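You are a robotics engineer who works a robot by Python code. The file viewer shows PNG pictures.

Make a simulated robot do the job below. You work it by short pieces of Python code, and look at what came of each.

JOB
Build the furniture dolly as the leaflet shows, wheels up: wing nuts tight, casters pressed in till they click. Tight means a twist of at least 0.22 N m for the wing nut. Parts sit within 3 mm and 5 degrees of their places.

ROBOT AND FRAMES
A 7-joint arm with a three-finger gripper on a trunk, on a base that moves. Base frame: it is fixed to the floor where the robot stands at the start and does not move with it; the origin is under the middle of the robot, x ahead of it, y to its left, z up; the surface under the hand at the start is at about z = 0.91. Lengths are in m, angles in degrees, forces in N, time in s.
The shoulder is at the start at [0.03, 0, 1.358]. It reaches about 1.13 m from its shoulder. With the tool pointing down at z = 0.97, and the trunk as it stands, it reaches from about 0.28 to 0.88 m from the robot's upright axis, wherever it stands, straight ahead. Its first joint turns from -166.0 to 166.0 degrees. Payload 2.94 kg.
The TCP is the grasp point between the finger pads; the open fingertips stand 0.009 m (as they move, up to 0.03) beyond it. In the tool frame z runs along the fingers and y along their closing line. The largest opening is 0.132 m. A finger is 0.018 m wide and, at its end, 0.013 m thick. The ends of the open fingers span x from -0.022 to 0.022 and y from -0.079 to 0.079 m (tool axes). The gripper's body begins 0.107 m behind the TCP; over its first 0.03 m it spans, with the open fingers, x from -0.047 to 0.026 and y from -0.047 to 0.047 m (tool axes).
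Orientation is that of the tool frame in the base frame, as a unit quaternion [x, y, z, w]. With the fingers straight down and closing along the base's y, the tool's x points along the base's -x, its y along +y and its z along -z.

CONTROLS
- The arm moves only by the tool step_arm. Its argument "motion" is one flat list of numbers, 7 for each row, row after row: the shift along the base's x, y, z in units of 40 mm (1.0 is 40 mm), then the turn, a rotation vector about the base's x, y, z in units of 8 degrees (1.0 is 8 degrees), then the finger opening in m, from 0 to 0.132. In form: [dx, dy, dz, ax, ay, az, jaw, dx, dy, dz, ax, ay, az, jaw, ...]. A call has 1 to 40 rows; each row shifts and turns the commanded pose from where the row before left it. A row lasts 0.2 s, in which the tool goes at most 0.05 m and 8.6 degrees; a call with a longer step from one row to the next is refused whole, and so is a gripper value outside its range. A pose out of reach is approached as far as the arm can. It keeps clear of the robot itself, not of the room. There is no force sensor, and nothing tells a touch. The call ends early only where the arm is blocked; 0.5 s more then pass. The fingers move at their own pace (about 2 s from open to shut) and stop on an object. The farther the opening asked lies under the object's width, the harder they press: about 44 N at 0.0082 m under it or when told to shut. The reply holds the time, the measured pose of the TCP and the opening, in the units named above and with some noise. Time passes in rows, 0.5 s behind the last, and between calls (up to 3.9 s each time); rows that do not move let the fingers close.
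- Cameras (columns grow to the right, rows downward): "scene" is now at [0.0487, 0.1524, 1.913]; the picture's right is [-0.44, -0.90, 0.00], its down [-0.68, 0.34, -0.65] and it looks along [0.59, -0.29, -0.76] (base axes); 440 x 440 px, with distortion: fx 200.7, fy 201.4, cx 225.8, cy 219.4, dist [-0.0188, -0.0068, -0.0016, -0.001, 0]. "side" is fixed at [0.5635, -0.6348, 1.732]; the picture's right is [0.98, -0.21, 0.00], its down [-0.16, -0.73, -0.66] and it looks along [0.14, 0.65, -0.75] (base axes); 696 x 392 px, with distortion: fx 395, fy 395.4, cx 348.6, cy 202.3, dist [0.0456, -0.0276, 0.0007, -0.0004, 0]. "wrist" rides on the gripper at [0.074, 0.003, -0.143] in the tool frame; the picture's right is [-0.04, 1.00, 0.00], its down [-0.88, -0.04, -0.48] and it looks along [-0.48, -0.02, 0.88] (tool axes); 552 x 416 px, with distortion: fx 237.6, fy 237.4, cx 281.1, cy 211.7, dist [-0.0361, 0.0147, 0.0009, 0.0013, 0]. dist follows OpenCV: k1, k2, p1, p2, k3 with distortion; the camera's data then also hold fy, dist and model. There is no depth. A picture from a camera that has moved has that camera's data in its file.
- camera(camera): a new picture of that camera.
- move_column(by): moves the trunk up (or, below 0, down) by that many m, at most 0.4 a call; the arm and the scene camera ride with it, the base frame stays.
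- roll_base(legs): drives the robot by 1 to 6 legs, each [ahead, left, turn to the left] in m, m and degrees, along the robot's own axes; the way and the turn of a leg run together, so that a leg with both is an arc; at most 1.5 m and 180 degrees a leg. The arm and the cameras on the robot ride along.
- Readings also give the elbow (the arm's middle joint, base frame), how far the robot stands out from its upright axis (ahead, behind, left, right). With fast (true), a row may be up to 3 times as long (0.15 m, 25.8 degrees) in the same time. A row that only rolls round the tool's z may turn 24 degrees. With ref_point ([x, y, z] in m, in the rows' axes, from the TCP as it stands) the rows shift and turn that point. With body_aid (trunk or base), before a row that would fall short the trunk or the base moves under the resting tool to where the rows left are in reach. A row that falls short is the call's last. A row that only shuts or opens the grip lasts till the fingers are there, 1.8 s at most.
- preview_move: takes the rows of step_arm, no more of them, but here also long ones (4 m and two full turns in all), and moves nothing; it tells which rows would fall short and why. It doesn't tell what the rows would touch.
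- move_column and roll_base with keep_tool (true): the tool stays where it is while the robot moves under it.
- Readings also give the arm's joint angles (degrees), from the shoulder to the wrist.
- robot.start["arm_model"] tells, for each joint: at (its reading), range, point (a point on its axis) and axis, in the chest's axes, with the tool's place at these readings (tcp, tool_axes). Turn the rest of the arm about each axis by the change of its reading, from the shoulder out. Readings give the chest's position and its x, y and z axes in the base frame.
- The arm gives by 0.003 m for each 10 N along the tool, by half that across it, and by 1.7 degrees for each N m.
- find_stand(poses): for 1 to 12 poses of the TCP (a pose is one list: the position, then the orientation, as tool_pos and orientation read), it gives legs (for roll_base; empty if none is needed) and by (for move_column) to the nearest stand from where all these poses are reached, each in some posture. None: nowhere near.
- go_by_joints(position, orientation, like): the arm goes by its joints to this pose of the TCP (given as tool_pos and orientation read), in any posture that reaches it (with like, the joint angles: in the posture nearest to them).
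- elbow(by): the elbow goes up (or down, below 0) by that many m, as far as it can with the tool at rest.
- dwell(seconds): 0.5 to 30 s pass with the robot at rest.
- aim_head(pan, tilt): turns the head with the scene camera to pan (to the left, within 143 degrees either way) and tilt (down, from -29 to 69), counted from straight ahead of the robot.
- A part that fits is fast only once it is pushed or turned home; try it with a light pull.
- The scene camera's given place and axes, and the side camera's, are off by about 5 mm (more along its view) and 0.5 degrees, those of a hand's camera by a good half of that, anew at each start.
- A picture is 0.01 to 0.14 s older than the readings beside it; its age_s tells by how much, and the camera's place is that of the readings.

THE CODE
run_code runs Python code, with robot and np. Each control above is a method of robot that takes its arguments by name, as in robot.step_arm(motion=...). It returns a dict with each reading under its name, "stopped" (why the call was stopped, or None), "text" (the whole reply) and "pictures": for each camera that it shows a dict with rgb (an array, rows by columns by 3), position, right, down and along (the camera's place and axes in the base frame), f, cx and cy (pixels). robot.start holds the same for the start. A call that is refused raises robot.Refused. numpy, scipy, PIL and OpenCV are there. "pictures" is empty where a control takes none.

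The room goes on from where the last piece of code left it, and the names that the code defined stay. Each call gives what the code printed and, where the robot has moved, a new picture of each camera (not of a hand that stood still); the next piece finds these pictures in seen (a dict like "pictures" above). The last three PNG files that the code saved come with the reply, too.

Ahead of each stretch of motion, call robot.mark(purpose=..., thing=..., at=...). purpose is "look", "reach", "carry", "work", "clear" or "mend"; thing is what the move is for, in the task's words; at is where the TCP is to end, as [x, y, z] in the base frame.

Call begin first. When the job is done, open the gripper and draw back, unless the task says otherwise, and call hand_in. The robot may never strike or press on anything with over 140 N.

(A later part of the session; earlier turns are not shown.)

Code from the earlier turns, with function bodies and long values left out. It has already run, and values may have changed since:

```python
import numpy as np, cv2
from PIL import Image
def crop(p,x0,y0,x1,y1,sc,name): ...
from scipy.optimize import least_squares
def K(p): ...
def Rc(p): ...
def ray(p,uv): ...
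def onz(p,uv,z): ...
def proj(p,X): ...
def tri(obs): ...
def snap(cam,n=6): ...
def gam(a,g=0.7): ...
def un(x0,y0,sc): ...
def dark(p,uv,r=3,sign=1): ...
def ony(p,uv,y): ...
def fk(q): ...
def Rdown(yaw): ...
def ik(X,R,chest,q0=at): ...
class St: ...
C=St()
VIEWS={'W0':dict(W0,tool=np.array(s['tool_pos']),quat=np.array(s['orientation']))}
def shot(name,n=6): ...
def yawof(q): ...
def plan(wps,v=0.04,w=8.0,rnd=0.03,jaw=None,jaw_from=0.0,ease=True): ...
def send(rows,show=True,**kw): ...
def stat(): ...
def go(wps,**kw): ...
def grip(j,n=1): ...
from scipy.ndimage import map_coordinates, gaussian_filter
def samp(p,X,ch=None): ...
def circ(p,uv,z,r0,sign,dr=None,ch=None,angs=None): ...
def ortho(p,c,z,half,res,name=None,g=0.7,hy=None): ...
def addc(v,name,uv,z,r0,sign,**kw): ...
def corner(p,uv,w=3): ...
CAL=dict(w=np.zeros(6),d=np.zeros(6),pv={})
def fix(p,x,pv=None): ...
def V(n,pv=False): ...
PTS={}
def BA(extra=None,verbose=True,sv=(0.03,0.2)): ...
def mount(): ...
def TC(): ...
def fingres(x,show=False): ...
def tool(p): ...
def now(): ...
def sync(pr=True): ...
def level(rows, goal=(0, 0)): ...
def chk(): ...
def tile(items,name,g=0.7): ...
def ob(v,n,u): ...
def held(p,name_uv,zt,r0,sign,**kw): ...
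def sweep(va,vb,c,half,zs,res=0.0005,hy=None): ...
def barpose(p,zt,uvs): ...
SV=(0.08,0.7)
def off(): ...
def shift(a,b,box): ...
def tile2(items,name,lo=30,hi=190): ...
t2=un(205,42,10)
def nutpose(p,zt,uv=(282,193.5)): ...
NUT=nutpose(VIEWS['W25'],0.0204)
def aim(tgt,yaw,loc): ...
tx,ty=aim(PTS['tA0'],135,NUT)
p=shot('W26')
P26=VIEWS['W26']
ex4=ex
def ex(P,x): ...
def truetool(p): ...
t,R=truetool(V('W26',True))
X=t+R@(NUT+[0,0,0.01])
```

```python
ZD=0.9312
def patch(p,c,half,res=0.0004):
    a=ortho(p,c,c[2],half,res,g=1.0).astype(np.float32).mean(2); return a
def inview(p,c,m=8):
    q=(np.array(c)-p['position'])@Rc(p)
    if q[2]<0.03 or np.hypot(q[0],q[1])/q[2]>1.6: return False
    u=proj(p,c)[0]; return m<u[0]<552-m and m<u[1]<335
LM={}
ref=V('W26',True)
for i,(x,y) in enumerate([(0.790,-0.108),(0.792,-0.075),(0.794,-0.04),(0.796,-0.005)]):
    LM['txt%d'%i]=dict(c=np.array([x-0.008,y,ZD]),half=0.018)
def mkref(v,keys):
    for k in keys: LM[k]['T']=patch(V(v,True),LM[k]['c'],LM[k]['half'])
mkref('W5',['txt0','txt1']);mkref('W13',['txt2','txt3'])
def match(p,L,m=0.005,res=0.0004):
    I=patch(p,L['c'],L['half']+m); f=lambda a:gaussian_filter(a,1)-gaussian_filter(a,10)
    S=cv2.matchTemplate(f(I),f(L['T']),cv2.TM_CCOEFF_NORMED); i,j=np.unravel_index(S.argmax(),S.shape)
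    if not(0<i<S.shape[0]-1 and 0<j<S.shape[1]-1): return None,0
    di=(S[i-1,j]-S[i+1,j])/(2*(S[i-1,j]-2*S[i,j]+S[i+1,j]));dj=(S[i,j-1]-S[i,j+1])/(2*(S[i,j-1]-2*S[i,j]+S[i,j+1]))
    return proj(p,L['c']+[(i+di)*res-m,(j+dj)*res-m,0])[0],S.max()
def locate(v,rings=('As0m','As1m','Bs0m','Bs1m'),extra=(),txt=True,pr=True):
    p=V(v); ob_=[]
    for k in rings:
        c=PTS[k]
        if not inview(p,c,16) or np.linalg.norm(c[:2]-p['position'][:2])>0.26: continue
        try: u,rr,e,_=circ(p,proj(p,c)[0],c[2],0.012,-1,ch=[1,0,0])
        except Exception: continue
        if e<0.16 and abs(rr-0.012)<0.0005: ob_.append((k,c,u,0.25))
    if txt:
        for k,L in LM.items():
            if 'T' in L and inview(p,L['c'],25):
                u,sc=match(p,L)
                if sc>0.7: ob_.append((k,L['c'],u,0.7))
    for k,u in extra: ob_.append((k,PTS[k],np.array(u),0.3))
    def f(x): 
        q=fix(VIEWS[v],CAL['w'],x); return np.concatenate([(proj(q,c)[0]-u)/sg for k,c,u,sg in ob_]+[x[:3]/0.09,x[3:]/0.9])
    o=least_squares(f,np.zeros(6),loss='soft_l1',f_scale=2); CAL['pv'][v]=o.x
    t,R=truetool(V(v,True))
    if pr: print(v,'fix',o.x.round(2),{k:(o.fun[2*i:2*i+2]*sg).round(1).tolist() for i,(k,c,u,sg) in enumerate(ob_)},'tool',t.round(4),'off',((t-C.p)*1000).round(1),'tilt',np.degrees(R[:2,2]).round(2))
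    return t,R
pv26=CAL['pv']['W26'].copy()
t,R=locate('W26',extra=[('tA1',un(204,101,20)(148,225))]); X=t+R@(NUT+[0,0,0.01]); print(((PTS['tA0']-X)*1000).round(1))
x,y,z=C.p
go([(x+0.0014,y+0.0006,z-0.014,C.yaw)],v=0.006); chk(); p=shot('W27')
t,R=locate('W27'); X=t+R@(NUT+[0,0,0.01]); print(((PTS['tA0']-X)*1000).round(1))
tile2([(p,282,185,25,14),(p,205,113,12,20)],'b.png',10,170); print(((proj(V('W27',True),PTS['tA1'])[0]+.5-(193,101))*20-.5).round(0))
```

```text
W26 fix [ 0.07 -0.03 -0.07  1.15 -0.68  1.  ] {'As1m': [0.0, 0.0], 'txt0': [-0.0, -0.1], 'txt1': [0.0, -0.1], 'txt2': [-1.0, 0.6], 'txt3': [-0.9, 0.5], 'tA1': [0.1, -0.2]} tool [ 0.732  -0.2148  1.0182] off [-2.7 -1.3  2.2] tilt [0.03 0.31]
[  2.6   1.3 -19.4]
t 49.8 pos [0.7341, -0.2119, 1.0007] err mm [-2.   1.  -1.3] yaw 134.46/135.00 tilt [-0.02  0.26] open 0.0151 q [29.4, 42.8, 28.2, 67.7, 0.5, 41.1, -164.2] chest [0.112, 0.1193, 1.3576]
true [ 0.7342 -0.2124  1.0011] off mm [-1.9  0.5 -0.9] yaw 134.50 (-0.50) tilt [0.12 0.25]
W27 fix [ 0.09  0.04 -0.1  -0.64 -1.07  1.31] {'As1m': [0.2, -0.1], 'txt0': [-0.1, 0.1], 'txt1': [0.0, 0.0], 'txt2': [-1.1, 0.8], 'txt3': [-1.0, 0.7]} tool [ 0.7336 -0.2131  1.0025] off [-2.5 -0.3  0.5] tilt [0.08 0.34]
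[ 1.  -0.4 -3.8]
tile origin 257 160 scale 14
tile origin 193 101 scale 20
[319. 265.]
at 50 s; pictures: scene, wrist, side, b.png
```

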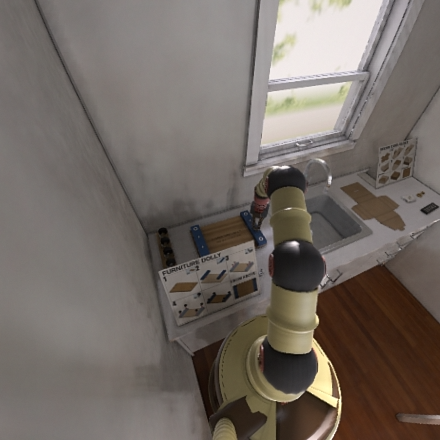

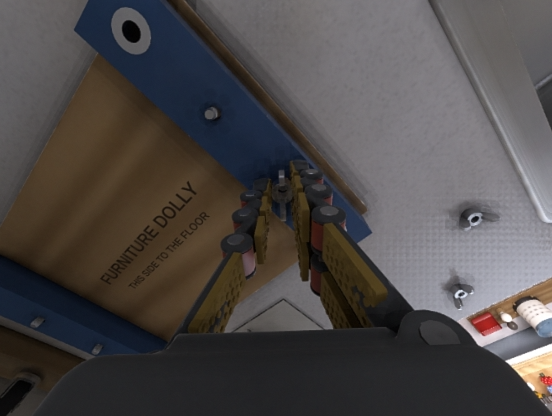

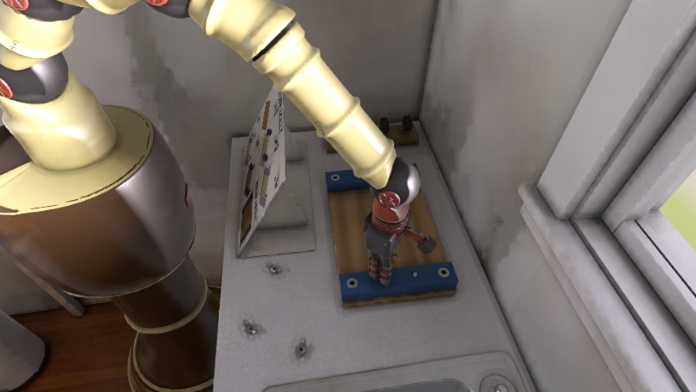

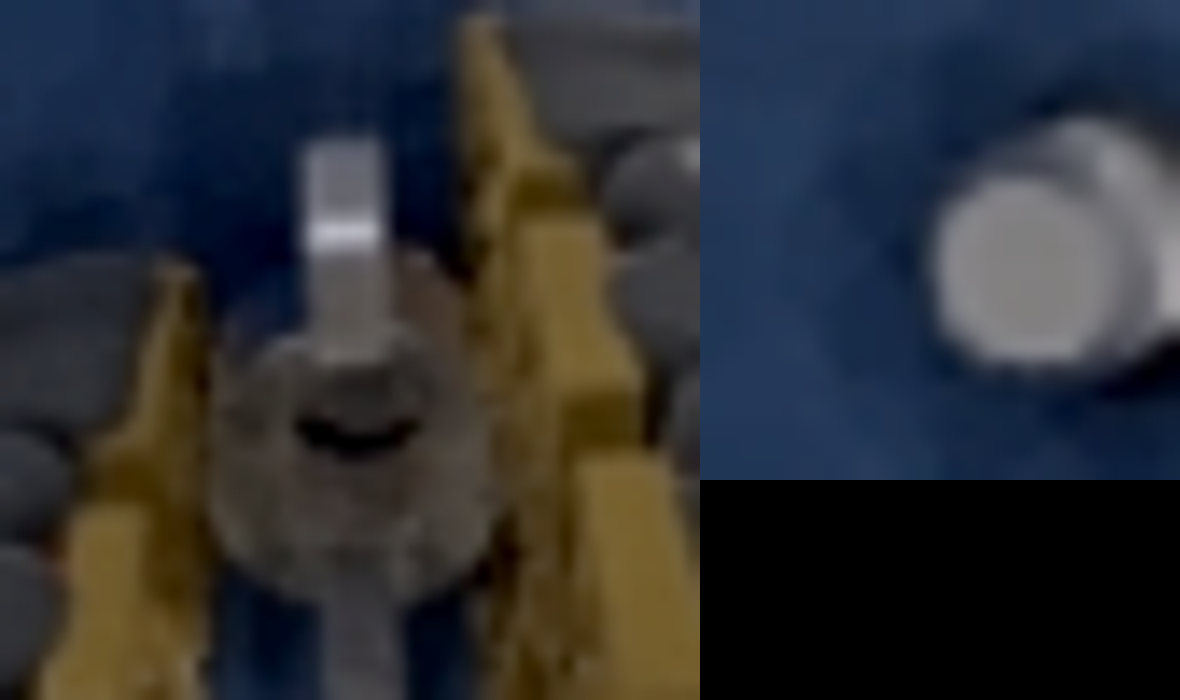

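```python
x,y,z=C.p
go([(x+0.0003,y-0.0001,z-0.007,C.yaw)],v=0.004); chk(); p=shot('W28')
t,R=locate('W28'); X=t+R@(NUT+[0,0,0.0105]); print(((PTS['tA0']-X)*1000).round(1))
print(shift(VIEWS['W27'],p,(277,168,287,188)),shift(VIEWS['W27'],p,(277,203,288,222)))
tile2([(VIEWS['W27'],282,190,35,8),(p,282,190,35,8)],'b.png',10,150)
```

```text
t 50.4 pos [0.7348, -0.2134, 0.9968] err mm [-1.6 -0.4  1.8] yaw 134.46/135.00 tilt [ 0. -0.] open 0.0151 q [29.3, 43.4, 28.1, 67.1, 0.0, 41.1, -163.7] chest [0.1095, 0.1187, 1.3572]
true [ 0.7346 -0.2142  0.9979] off mm [-1.8 -1.2  2.9] yaw 134.40 (-0.60) tilt [ 0.04 -0.05]
W28 fix [ 0.11  0.04 -0.08 -0.83 -0.24  1.  ] {'As1m': [0.1, -0.0], 'txt0': [-0.0, 0.0], 'txt1': [0.0, -0.0], 'txt2': [-1.0, 0.8], 'txt3': [-0.9, 0.6]} tool [ 0.7337 -0.2141  0.999 ] off [-2.7 -1.1  4. ] tilt [-0.    0.06]
[0.8 0.7 0.2]
(array([ 0.31, -0.13], dtype=float32), 0.98) (array([-0.1 ,  0.19], dtype=float32), 0.95)
tile origin 247 155 scale 8
tile origin 247 155 scale 8
at 50 s; pictures: scene, wrist, side, b.png
```

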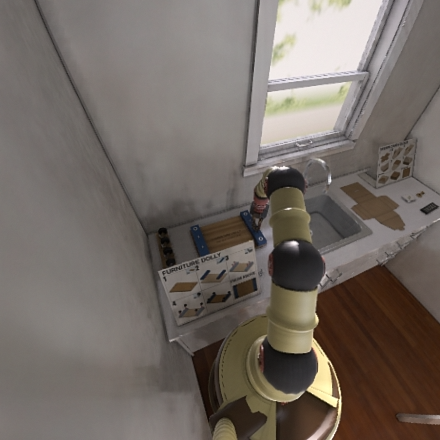

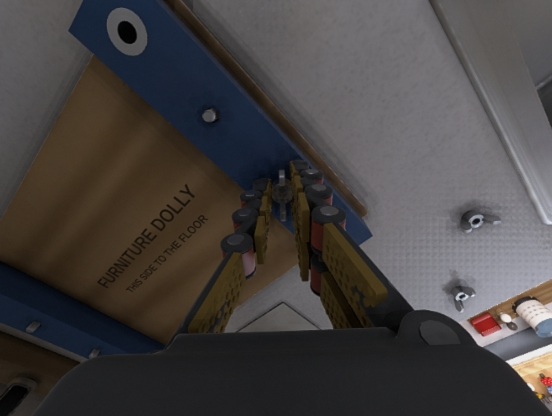

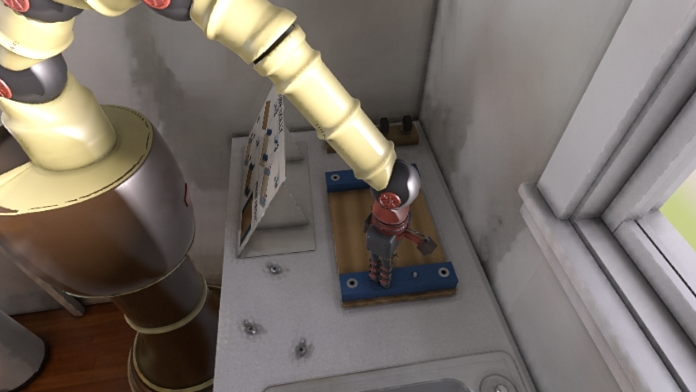

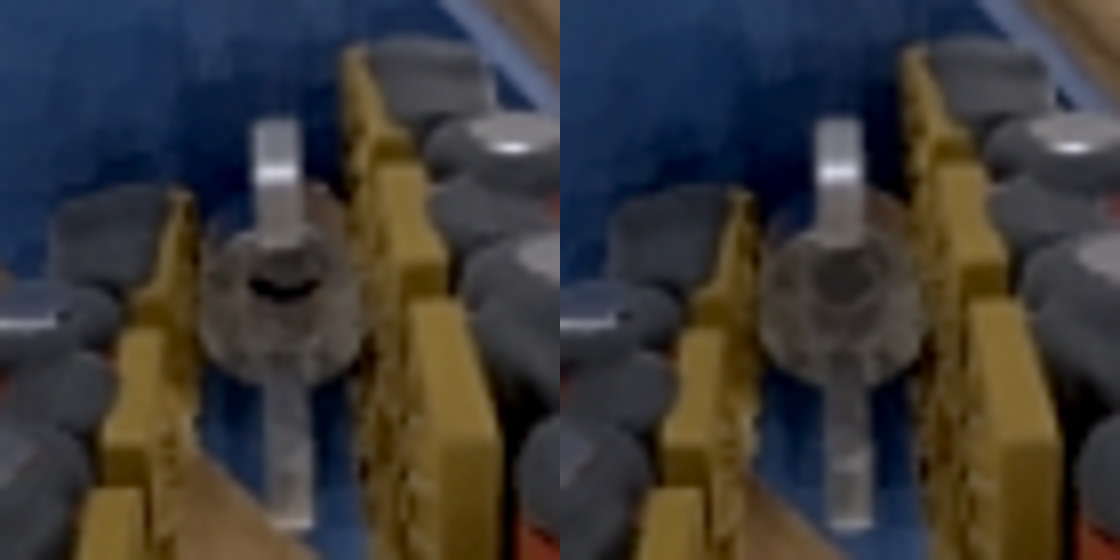

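```python
def twist(deg,step=24.0,loc=None,dz=0.0,jaw=None,show=True):
    n=int(np.ceil(abs(deg)/step-1e-9)); j=C.jaw if jaw is None else jaw
    rows=[]; y=C.yaw
    for i in range(n):
        d=np.zeros(3) if loc is None else (Rdown(y)-Rdown(y+deg/n))@loc
        rows.append([d[0]/.04,d[1]/.04,dz/n/.04,0,0,deg/n/8,j]); y+=deg/n
    return send(rows,show=show)
robot.mark(purpose='work',thing='first wing nut (screw it down)',at=[0.7337,-0.2137,0.991])
try:
    twist(-120,step=15,loc=NUT)
except robot.Refused as e:
    print('refused',e); twist(-120,step=8.4,loc=NUT)
chk(); p=shot('W29'); t,R=locate('W29'); X=t+R@(NUT+[0,0,0.0105]); print(((PTS['tA0']-X)*1000).round(1))
tile2([(VIEWS['W28'],282,190,35,8),(p,282,190,35,8)],'b.png',10,150)
```

```text
t 52.6 pos [0.7326, -0.2143, 0.9976] err mm [-2.8 -0.   2.6] yaw 14.93/15.00 tilt [-0.2  -0.26] open 0.0151 q [29.4, 43.5, 28.2, 67.0, -0.3, 41.1, -44.0] chest [0.1092, 0.1202, 1.3576]
true [ 0.7335 -0.2143  0.9969] off mm [-1.9  0.   1.9] yaw 14.93 (-0.07) tilt [-0.17 -0.24]
W29 fix [ 0.06 -0.02  0.12 -0.1  -0.45  1.51] {'As0m': [-0.2, 0.0], 'txt0': [0.0, -0.4], 'txt1': [-0.0, -0.4], 'txt2': [1.4, 0.3], 'txt3': [1.2, 0.3]} tool [ 0.7334 -0.2144  0.9985] off [-1.9 -0.1  3.5] tilt [-0.15 -0.18]
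[ 0.2 -0.1  0.8]
tile origin 247 155 scale 8
tile origin 247 155 scale 8
at 53 s; pictures: scene, wrist, side, b.png
```

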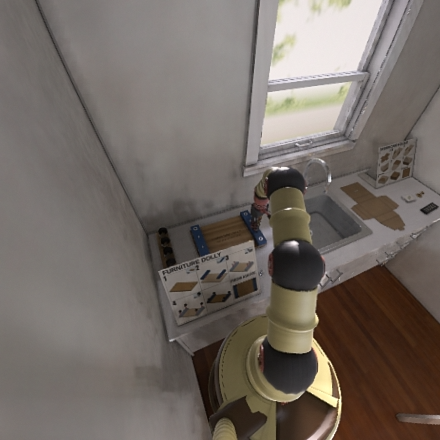

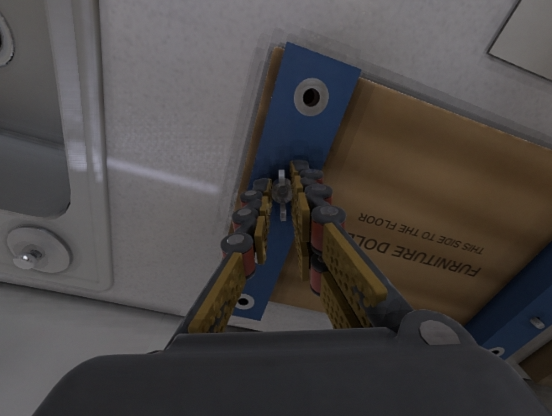

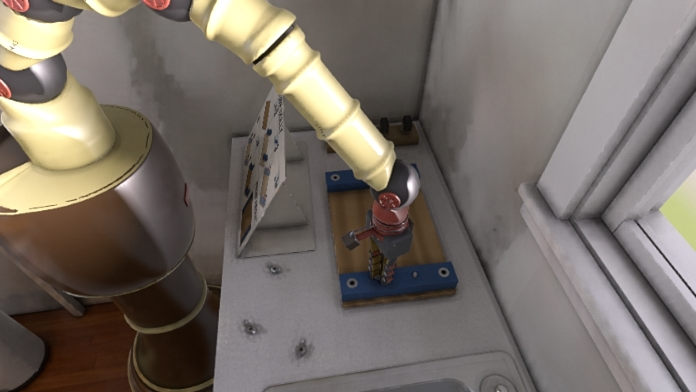

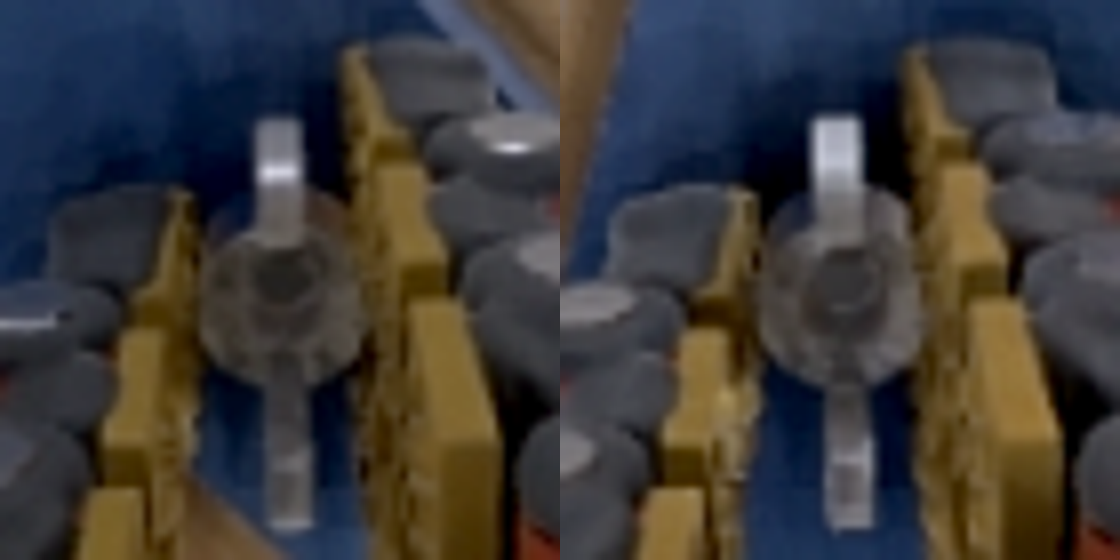

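```python
twist(-213,step=22,loc=NUT)
chk(); p=shot('W30'); t,R=locate('W30'); X=t+R@(NUT+[0,0,0.0105]); print(((PTS['tA0']-X)*1000).round(1))
tile2([(VIEWS['W28'],282,190,35,8),(p,282,190,35,8)],'b.png',10,150)
VIEWS['D4']=snap('side',6)
def deckchk(v='Dx'):
    VIEWS[v]=snap('side',6); D=V(v); out={}
    for k in('As0m','As1m','Bs0m','Bs1m'):
        try:
            u,rr,e,c=circ(D,proj(D,PTS[k])[0],PTS[k][2],0.012,-1,ch=[1,0,0]); out[k]=((c-PTS[k])[:2]*1000).round(1).tolist() if e<0.35 and abs(rr-.012)<.001 else None
        except Exception: out[k]=None
    print('deck',out)
deckchk()
```

```text
t 54.9 pos [0.7353, -0.213, 0.9953] err mm [-0.8 -0.4  0.3] yaw 162.05/-198.00 tilt [-0.32  0.17] open 0.0151 q [29.4, 43.6, 28.4, 66.6, 0.1, 41.5, 168.6] chest [0.1096, 0.12, 1.3576]
true [ 0.734  -0.214   0.9962] off mm [-2.2 -1.4  1.2] yaw -197.98 (0.02) tilt [-0.2  0.1]
W30 fix [ 0.1   0.03  0.02 -0.8   0.76  1.81] {'txt0': [0.4, -0.1], 'txt1': [0.7, 0.0], 'txt2': [-1.0, 0.5], 'txt3': [-0.6, 0.6]} tool [ 0.7331 -0.213   0.9981] off [-3.1 -0.4  3.1] tilt [-0.23  0.2 ]
[ 1.4 -0.1  1.2]
tile origin 247 155 scale 8
tile origin 247 155 scale 8
deck {'As0m': [0.0, 0.4], 'As1m': [0.5, 0.5], 'Bs0m': [-0.1, 0.5], 'Bs1m': None}
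at 55 s; pictures: scene, wrist, side, b.png
```

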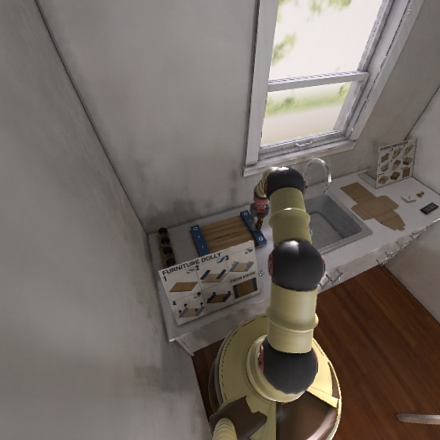

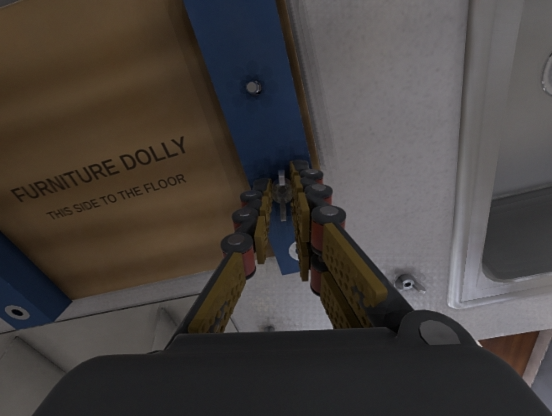

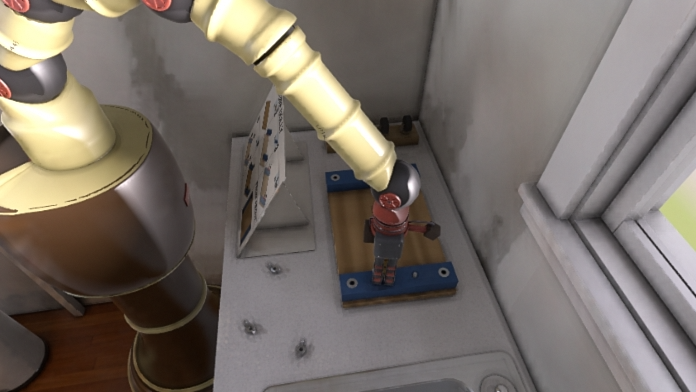

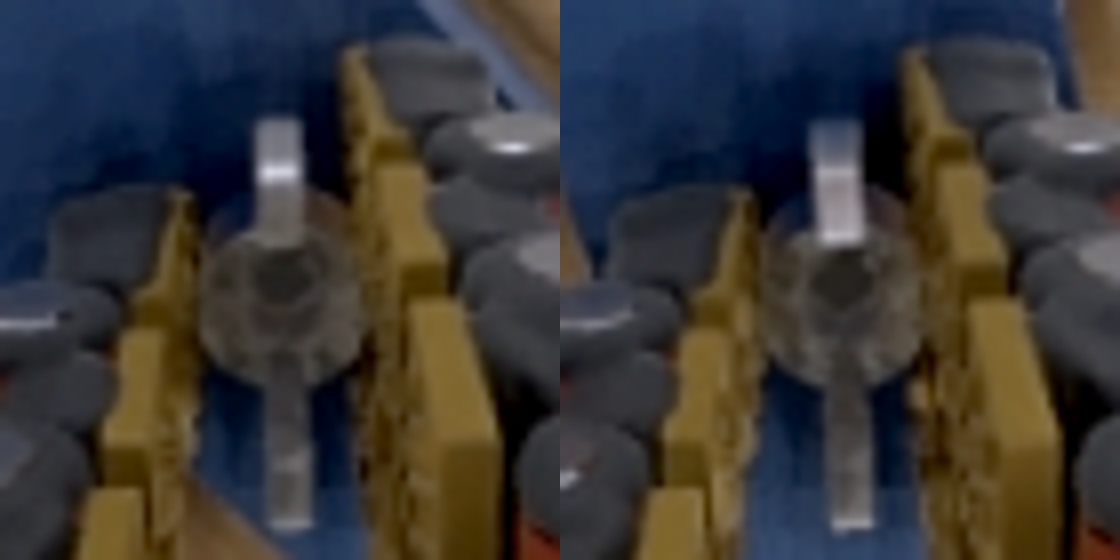

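```python
grip(0.052,1); chk(); pa=shot('W31'); t,R=locate('W31')
twist(338,step=24,loc=NUT); chk(); pb=shot('W32'); t,R=locate('W32')
tile2([(pa,282,190,35,8),(pb,282,190,35,8)],'b.png',10,150)
deckchk()
```

```text
t 56.2 pos [0.7361, -0.2127, 0.9927] err mm [-0.  -0.1 -2.3] yaw 161.58/-198.00 tilt [-0.43  0.19] open 0.0519 q [29.4, 43.6, 28.4, 66.7, 0.2, 41.3, 169.0] chest [0.1115, 0.1204, 1.3579]
true [ 0.7342 -0.2143  0.9938] off mm [-2.  -1.7 -1.2] yaw -198.46 (-0.46) tilt [-0.25  0.2 ]
W31 fix [ 0.2  -0.08  0.06  1.16  0.83  0.23] {'As0m': [0.0, -0.4], 'txt0': [0.6, 0.6], 'txt1': [0.6, 0.5], 'txt2': [-1.4, 0.7], 'txt3': [-1.2, 0.5]} tool [ 0.7355 -0.2131  0.994 ] off [-0.6 -0.5 -1. ] tilt [-0.17  0.39]
t 59.6 pos [0.7358, -0.2131, 0.9925] err mm [-0.6 -0.2 -2.5] yaw 140.01/140.00 tilt [-0.21  0.44] open 0.0519 q [29.5, 43.4, 28.8, 66.6, 0.5, 41.1, -169.7] chest [0.1116, 0.1204, 1.3579]
true [ 0.7348 -0.2148  0.9936] off mm [-1.6 -1.9 -1.4] yaw 139.93 (-0.07) tilt [-0.08  0.27]
W32 fix [ 0.06 -0.05 -0.08  1.99  0.33  0.88] {'txt0': [0.9, 0.1], 'txt1': [0.4, -0.3], 'txt2': [-1.3, 0.2], 'txt3': [-1.8, -0.2]} tool [ 0.7369 -0.2143  0.9945] off [ 0.6 -1.4 -0.5] tilt [-0.03  0.33]
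tile origin 247 155 scale 8
tile origin 247 155 scale 8
deck {'As0m': [-0.0, 0.4], 'As1m': [0.6, 0.5], 'Bs0m': [-0.1, 0.5], 'Bs1m': None}
at 60 s; pictures: scene, wrist, side, b.png
```

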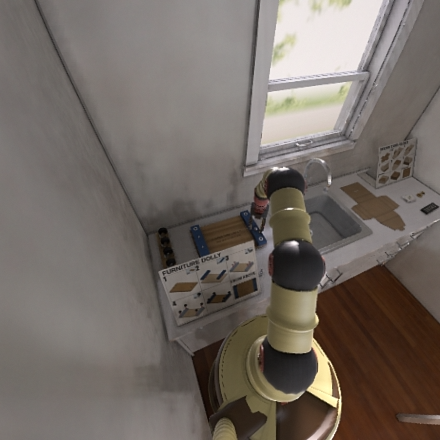

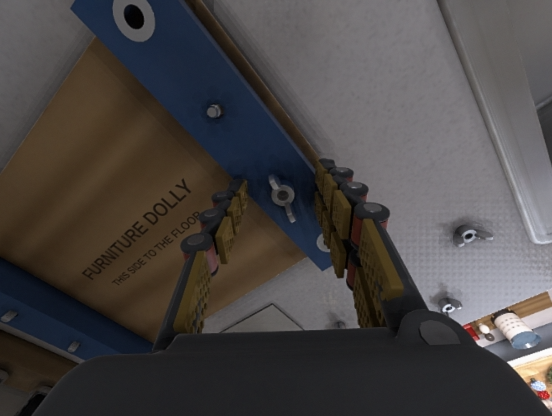

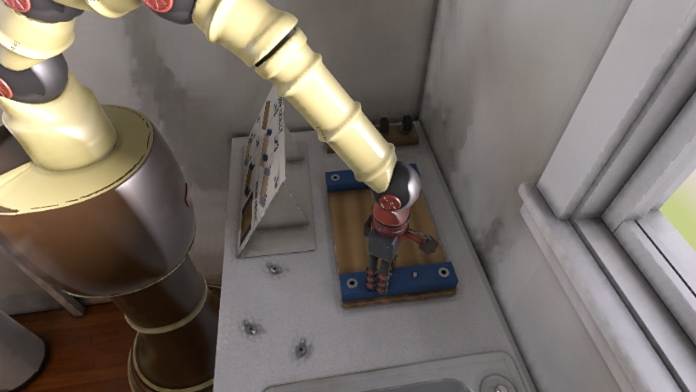

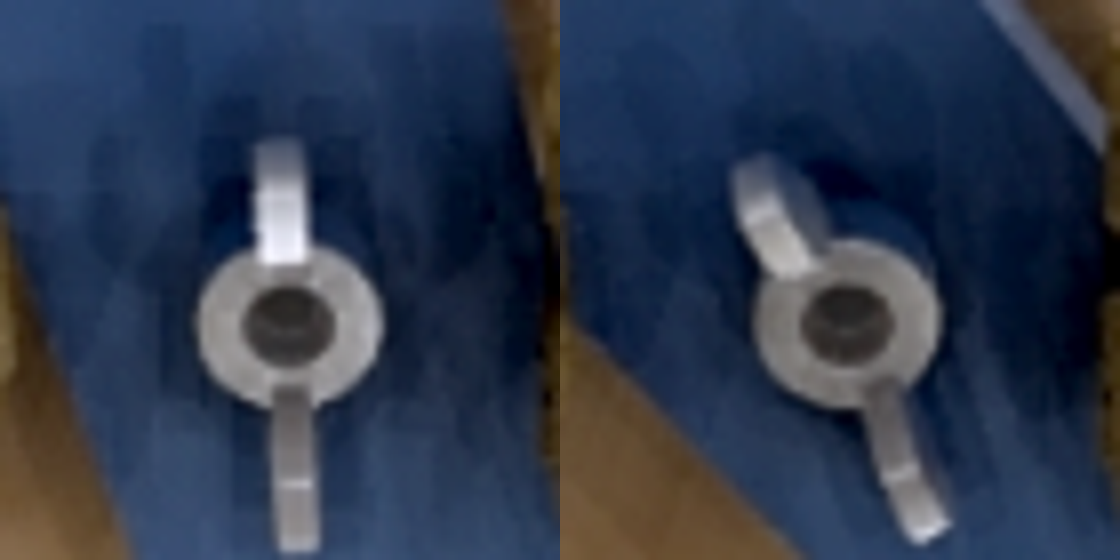

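```python
grip(0.0,1); chk(); pa=shot('W33')
twist(-339,step=24,loc=NUT,dz=-0.0012); chk(); pb=shot('W34'); t,R=locate('W34')
tile2([(pa,282,193,35,8),(pb,282,193,35,8)],'b.png',10,150)
deckchk()
```

```text
t 61.0 pos [0.7356, -0.214, 0.9934] err mm [-0.8 -1.1 -1.6] yaw 140.01/140.00 tilt [0.12 0.32] open 0.0152 q [29.6, 43.1, 29.0, 66.9, 0.6, 40.7, -169.9] chest [0.1114, 0.12, 1.3578]
true [ 0.7344 -0.2142  0.9939] off mm [-2.  -1.3 -1.1] yaw 139.90 (-0.10) tilt [0.25 0.28]
t 64.6 pos [0.7349, -0.2133, 0.9917] err mm [-1.3 -0.7 -2.1] yaw 160.55/-199.00 tilt [-0.28  0.4 ] open 0.0152 q [29.5, 43.3, 29.1, 66.5, 0.4, 41.0, 169.7] chest [0.1114, 0.1186, 1.3578]
true [ 0.7341 -0.2142  0.9915] off mm [-2.  -1.6 -2.3] yaw -199.47 (-0.47) tilt [-0.09  0.31]
W34 fix [ 0.09  0.01 -0.01 -0.27  0.54  1.71] {'txt0': [0.7, 0.0], 'txt1': [0.8, -0.0], 'txt2': [-1.1, 0.3], 'txt3': [-0.9, 0.3]} tool [ 0.7338 -0.2134  0.9933] off [-2.3 -0.8 -0.5] tilt [-0.1   0.39]
tile origin 247 158 scale 8
tile origin 247 158 scale 8
deck {'As0m': [0.0, 0.4], 'As1m': [0.6, 0.5], 'Bs0m': [-0.0, 0.5], 'Bs1m': None}
at 65 s; pictures: scene, wrist, side, b.png
```

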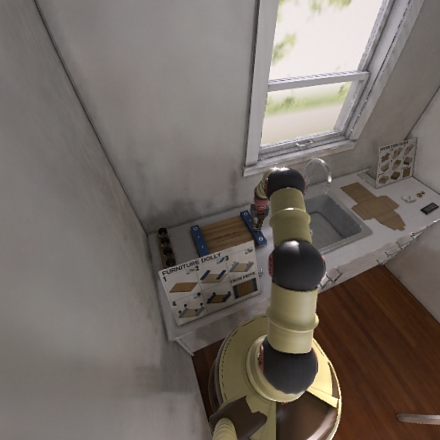

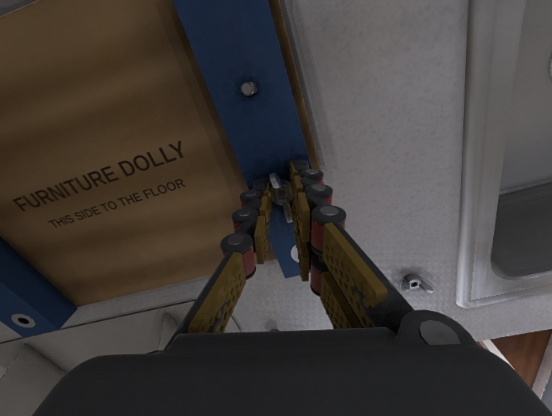

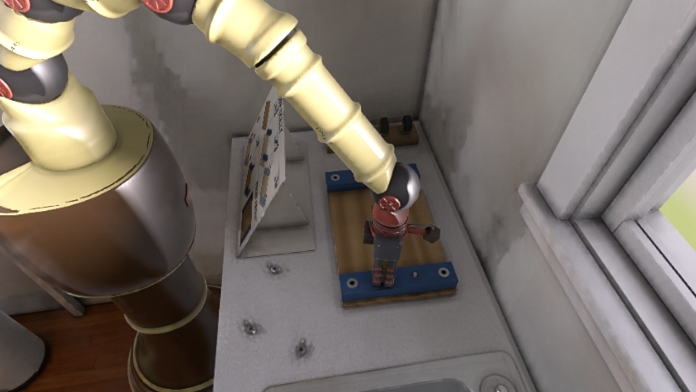

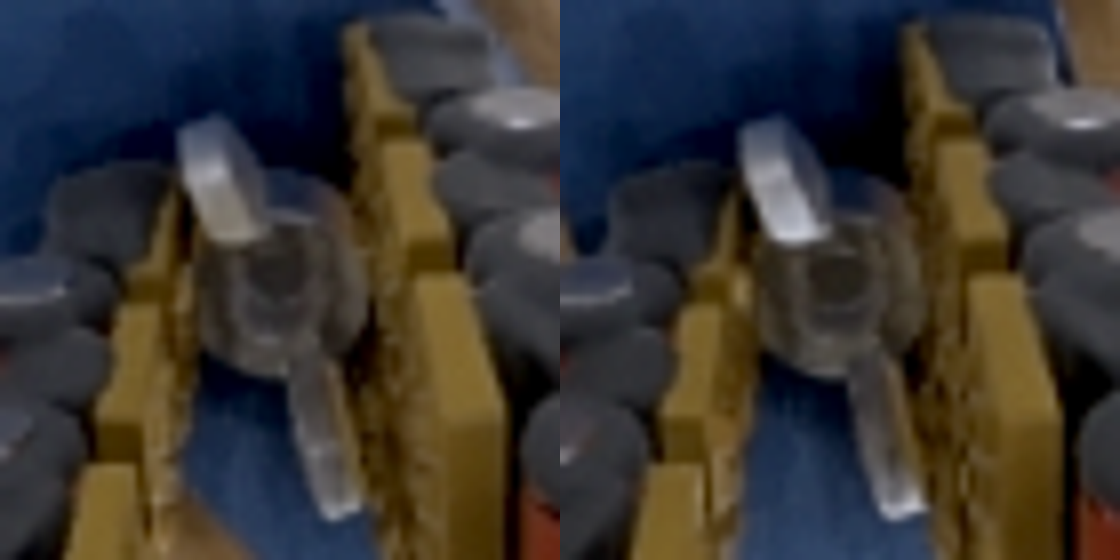

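```python
def rewind(to,dz=0.0012,op=0.052):
    n=int(np.ceil(abs(to-C.yaw)/24-1e-9)); rows=[[0,0,0,0,0,0,op]]; y=C.yaw; deg=to-C.yaw
    for i in range(n):
        d=(Rdown(y)-Rdown(y+deg/n))@NUT; rows.append([d[0]/.04,d[1]/.04,dz/n/.04,0,0,deg/n/8,op]); y+=deg/n
    return send(rows)
rewind(141); chk(); pb=shot('W35',10); t,R=locate('W35')
tile2([(VIEWS['W32'],282,195,15,20),(pb,282,195,15,20)],'b.png',10,130)
```

```text
t 69.1 pos [0.7354, -0.2124, 0.9935] err mm [-1.   0.5 -1.5] yaw 140.85/141.00 tilt [-0.29  0.22] open 0.0518 q [29.4, 43.3, 29.0, 66.3, 0.2, 41.4, -170.4] chest [0.1117, 0.1211, 1.3566]
true [ 0.735  -0.2134  0.9939] off mm [-1.4 -0.5 -1.1] yaw 140.89 (-0.11) tilt [-0.26  0.17]
W35 fix [ 0.05 -0.   -0.01  0.01  0.17  0.8 ] {'txt0': [0.6, -0.3], 'txt1': [0.6, -0.3], 'txt2': [-0.8, 0.5], 'txt3': [-0.7, 0.4]} tool [ 0.735  -0.2131  0.9947] off [-1.4 -0.2 -0.3] tilt [-0.26  0.22]
tile origin 267 180 scale 20
tile origin 267 180 scale 20
at 69 s; pictures: scene, wrist, side, b.png
```

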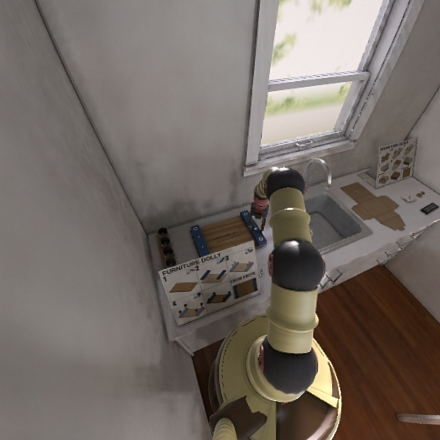

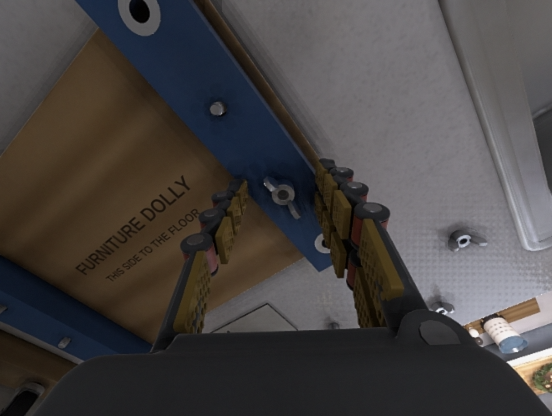

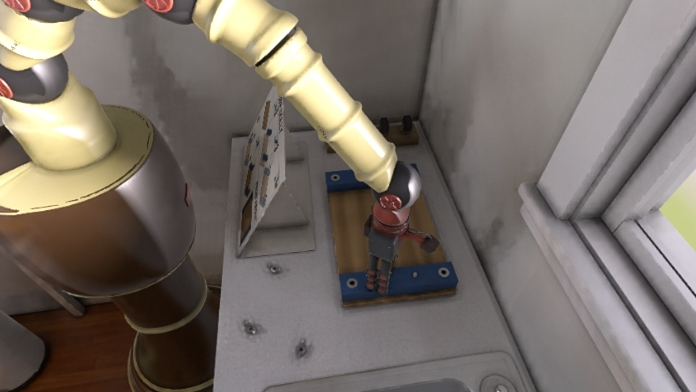

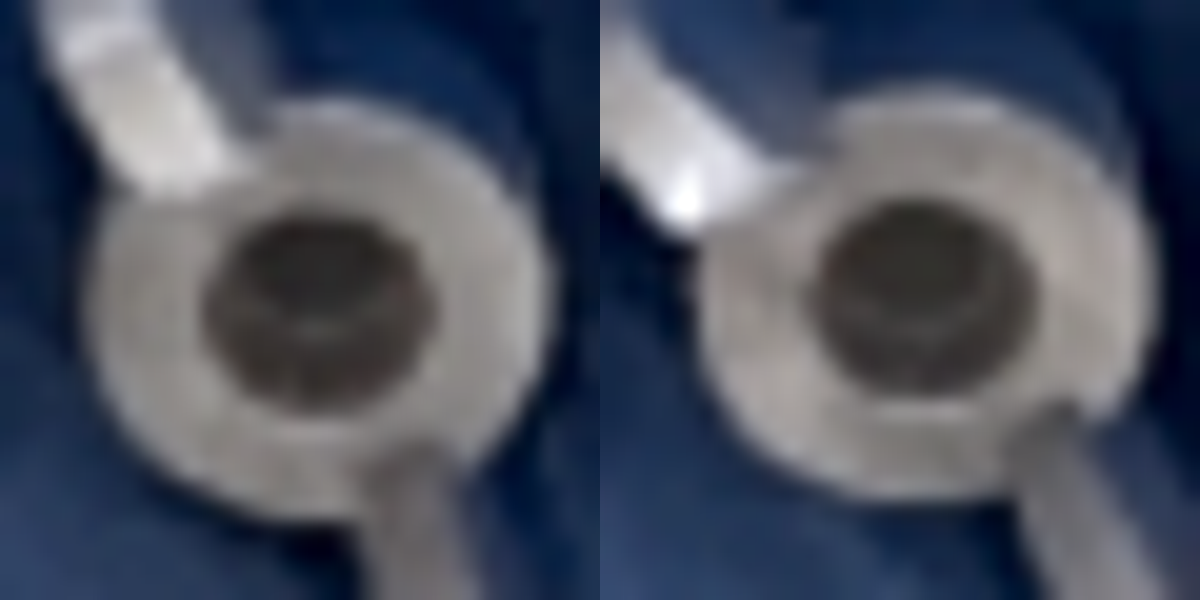

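```python
grip(0.0,1); chk(); pa=shot('W36')
tile2([(pa,282,193,35,8)],'a.png',10,150)
if C.last['opening']<0.02:
    twist(-340,step=24,loc=NUT,dz=-0.0012); chk(); pb=shot('W37'); deckchk()
    rewind(141); chk(); pc=shot('W38',10); t,R=locate('W38')
    tile2([(pa,282,193,35,8),(pb,282,193,35,8)],'a.png',10,150)
    tile2([(VIEWS['W35'],282,195,15,20),(pc,282,195,15,20)],'b.png',10,130)
```

```text
t 70.6 pos [0.7337, -0.2134, 0.9922] err mm [-2.7 -0.5 -2.8] yaw 140.85/141.00 tilt [-0.14  0.29] open 0.0157 q [29.5, 43.3, 29.1, 66.4, 0.4, 41.2, -170.6] chest [0.1114, 0.1191, 1.3575]
true [ 0.7353 -0.2146  0.993 ] off mm [-1.  -1.7 -2. ] yaw 140.82 (-0.18) tilt [-0.06  0.19]
tile origin 247 158 scale 8
t 74.2 pos [0.7347, -0.2134, 0.9907] err mm [-1.5 -0.8 -3.1] yaw 160.55/-199.00 tilt [0.08 0.45] open 0.0157 q [29.5, 43.0, 29.4, 66.6, 0.5, 40.9, 169.7] chest [0.1132, 0.1195, 1.3567]
true [ 0.733  -0.2137  0.9909] off mm [-3.2 -1.1 -2.9] yaw -199.58 (-0.58) tilt [-0.02  0.3 ]
deck {'As0m': [0.1, 0.4], 'As1m': [0.6, 0.5], 'Bs0m': [-0.0, 0.5], 'Bs1m': None}
t 78.6 pos [0.7373, -0.2134, 0.9933] err mm [ 0.9 -0.5 -1.7] yaw 140.85/141.00 tilt [-0.25  0.33] open 0.0526 q [29.4, 43.3, 29.2, 66.1, 0.3, 41.5, -170.3] chest [0.1119, 0.1199, 1.3575]
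true [ 0.7363 -0.2141  0.9939] off mm [-0.1 -1.3 -1.1] yaw 140.72 (-0.28) tilt [-0.28  0.27]
W38 fix [ 0.08  0.03  0.02 -0.85  0.64  1.29] {'txt0': [0.5, 0.0], 'txt1': [0.6, -0.1], 'txt2': [-0.7, 0.6], 'txt3': [-0.5, 0.4]} tool [ 0.7354 -0.2133  0.9953] off [-1.  -0.5  0.3] tilt [-0.31  0.35]
tile origin 247 158 scale 8
tile origin 247 158 scale 8
tile origin 267 180 scale 20
tile origin 267 180 scale 20
at 79 s; pictures: scene, wrist, side, a.png, b.png
```

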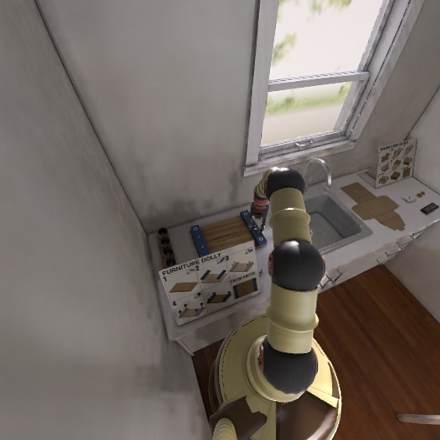

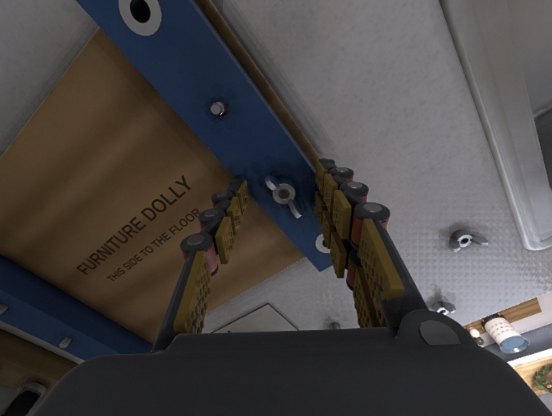

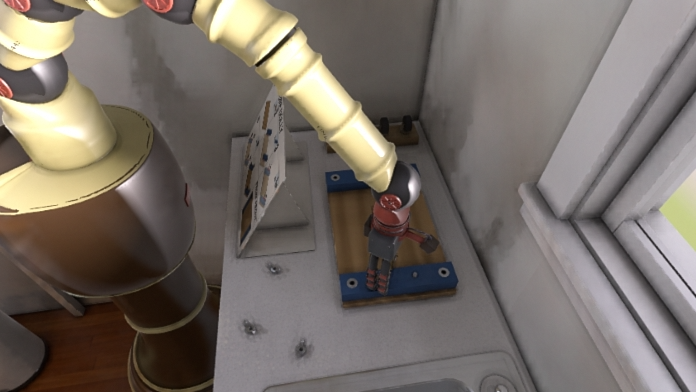

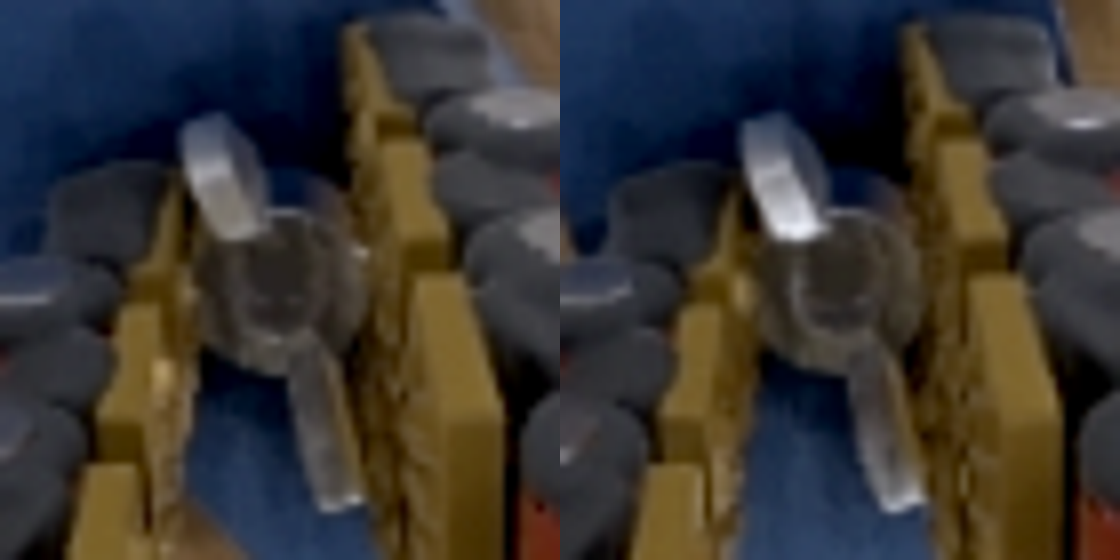

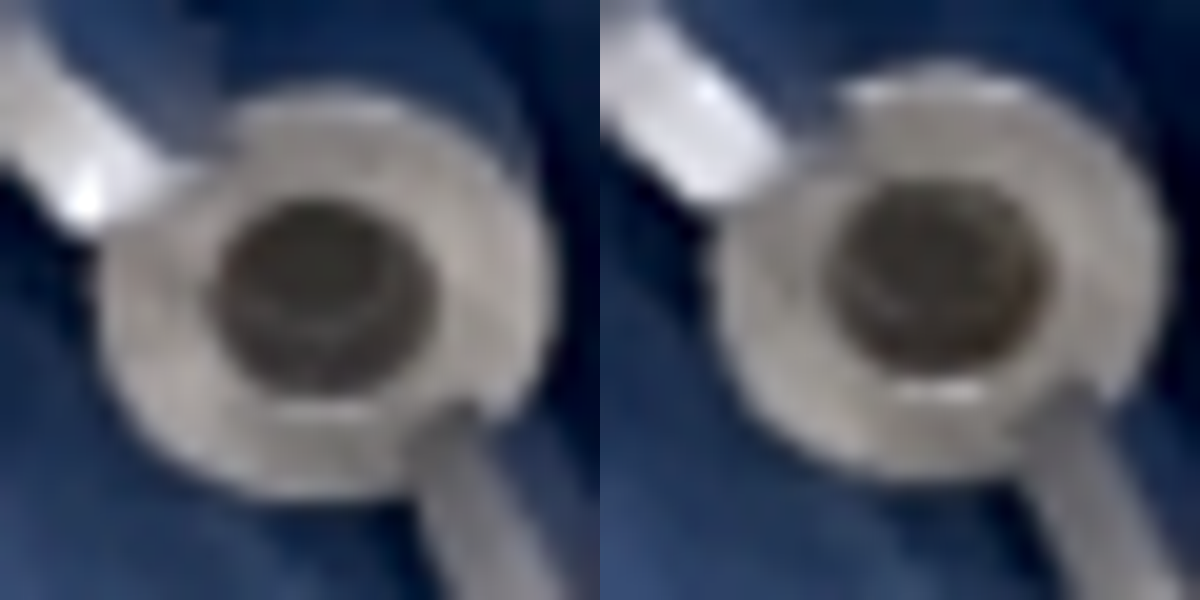

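```python
def feel(end,steps,pitch=0.0013,thr=0.0009):
    o0=C.last['opening']; i=0
    while C.yaw>end+1:
        d=min(steps[min(i,len(steps)-1)],C.yaw-end); i+=1
        r=twist(-d,step=24,loc=NUT,dz=-pitch*d/360,show=False); t,y,tl=now(); y=y+360*round((C.yaw-y)/360)
        print('yaw %.0f lag %.2f open %.4f z %.4f'%(C.yaw,y-C.yaw,r['opening'],t[2]),((t-C.p)*1000).round(1),tl.round(2),r['stopped'])
        if r['opening']>o0+thr or y-C.yaw>1.2 or r['stopped']: return True
    return False
grip(0.0,1); pa=shot('W39')
print(feel(-199,[144,96,48,52])); pb=shot('W40'); deckchk()
tile2([(pa,282,193,35,8),(pb,282,193,35,8)],'a.png',10,150)
```

```text
t 80.0 pos [0.7337, -0.2128, 0.9915] err mm [-2.7  0.1 -3.5] yaw 140.63/141.00 tilt [0.12 0.32] open 0.015 q [29.4, 43.2, 29.4, 66.3, 0.4, 41.1, -170.3] chest [0.1104, 0.1203, 1.3572]
yaw -3 lag -0.15 open 0.0146 z 0.9934 [-1.3  0.4 -1.1] [ 0.14 -0.35] None
yaw -99 lag -0.66 open 0.0146 z 0.9927 [-1.  -1.  -1.5] [-0.28 -0.15] None
yaw -147 lag -0.26 open 0.0146 z 0.9906 [-0.8 -1.4 -3.4] [-0.31  0.18] None
yaw -199 lag -0.36 open 0.0146 z 0.9925 [-2.8 -0.9 -1.3] [-0.02  0.55] None
False
deck {'As0m': [0.1, 0.2], 'As1m': [0.8, 0.5], 'Bs0m': [-0.1, 0.5], 'Bs1m': None}
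tile origin 247 158 scale 8
tile origin 247 158 scale 8
at 85 s; pictures: scene, wrist, side, a.png
```

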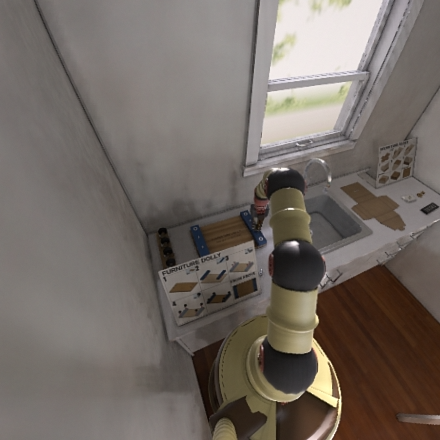

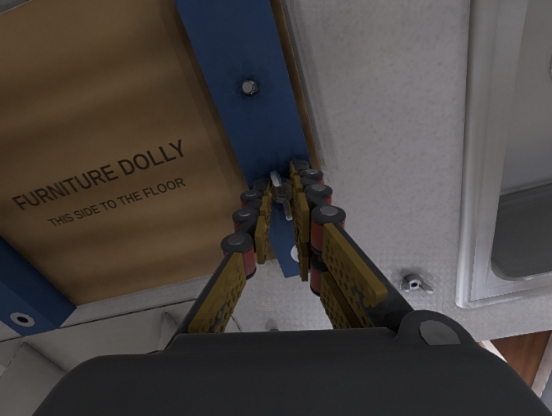

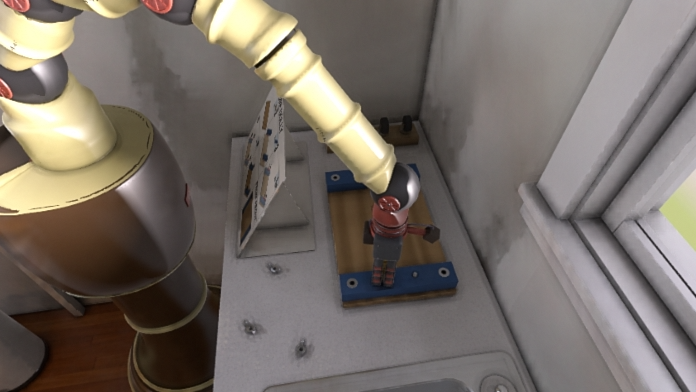

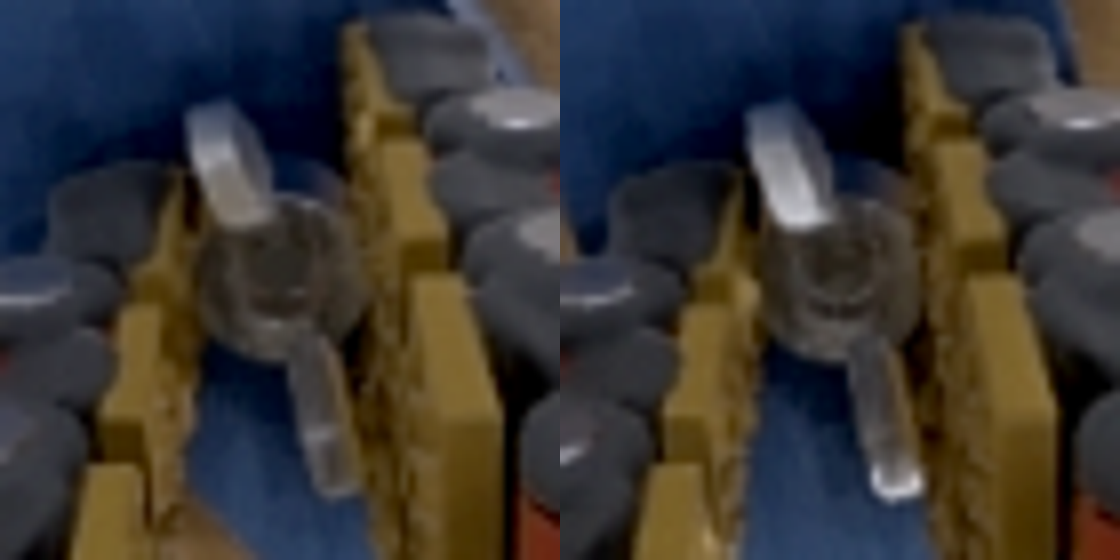

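```python
rewind(141); chk(); pc=shot('W41',10); t,R=locate('W41')
tile2([(VIEWS['W38'],282,192,20,15),(pc,282,192,20,15)],'b.png',5,130)
VIEWS['D5']=snap('side',10); tile2([(VIEWS['D5'],383,276,25,20)],'a.png',5,130)
```

```text
t 89.1 pos [0.7351, -0.2127, 0.9934] err mm [-1.3  0.2 -1.6] yaw 140.74/141.00 tilt [-0.18  0.18] open 0.0514 q [29.4, 43.6, 28.0, 67.4, 0.2, 40.9, -170.3] chest [0.1118, 0.1207, 1.3575]
true [ 0.7346 -0.2116  0.9943] off mm [-1.8  1.2 -0.7] yaw 140.80 (-0.20) tilt [-0.08  0.23]
W41 fix [ 0.03  0.   -0.01 -0.08 -0.18  0.41] {'txt0': [0.7, -0.3], 'txt1': [0.7, -0.3], 'txt2': [-0.7, 0.5], 'txt3': [-0.6, 0.4]} tool [ 0.7345 -0.2117  0.9947] off [-1.8  1.1 -0.3] tilt [-0.08  0.26]
tile origin 262 172 scale 15
tile origin 262 172 scale 15
tile origin 358 251 scale 20
at 89 s; pictures: scene, wrist, side, b.png, a.png
```

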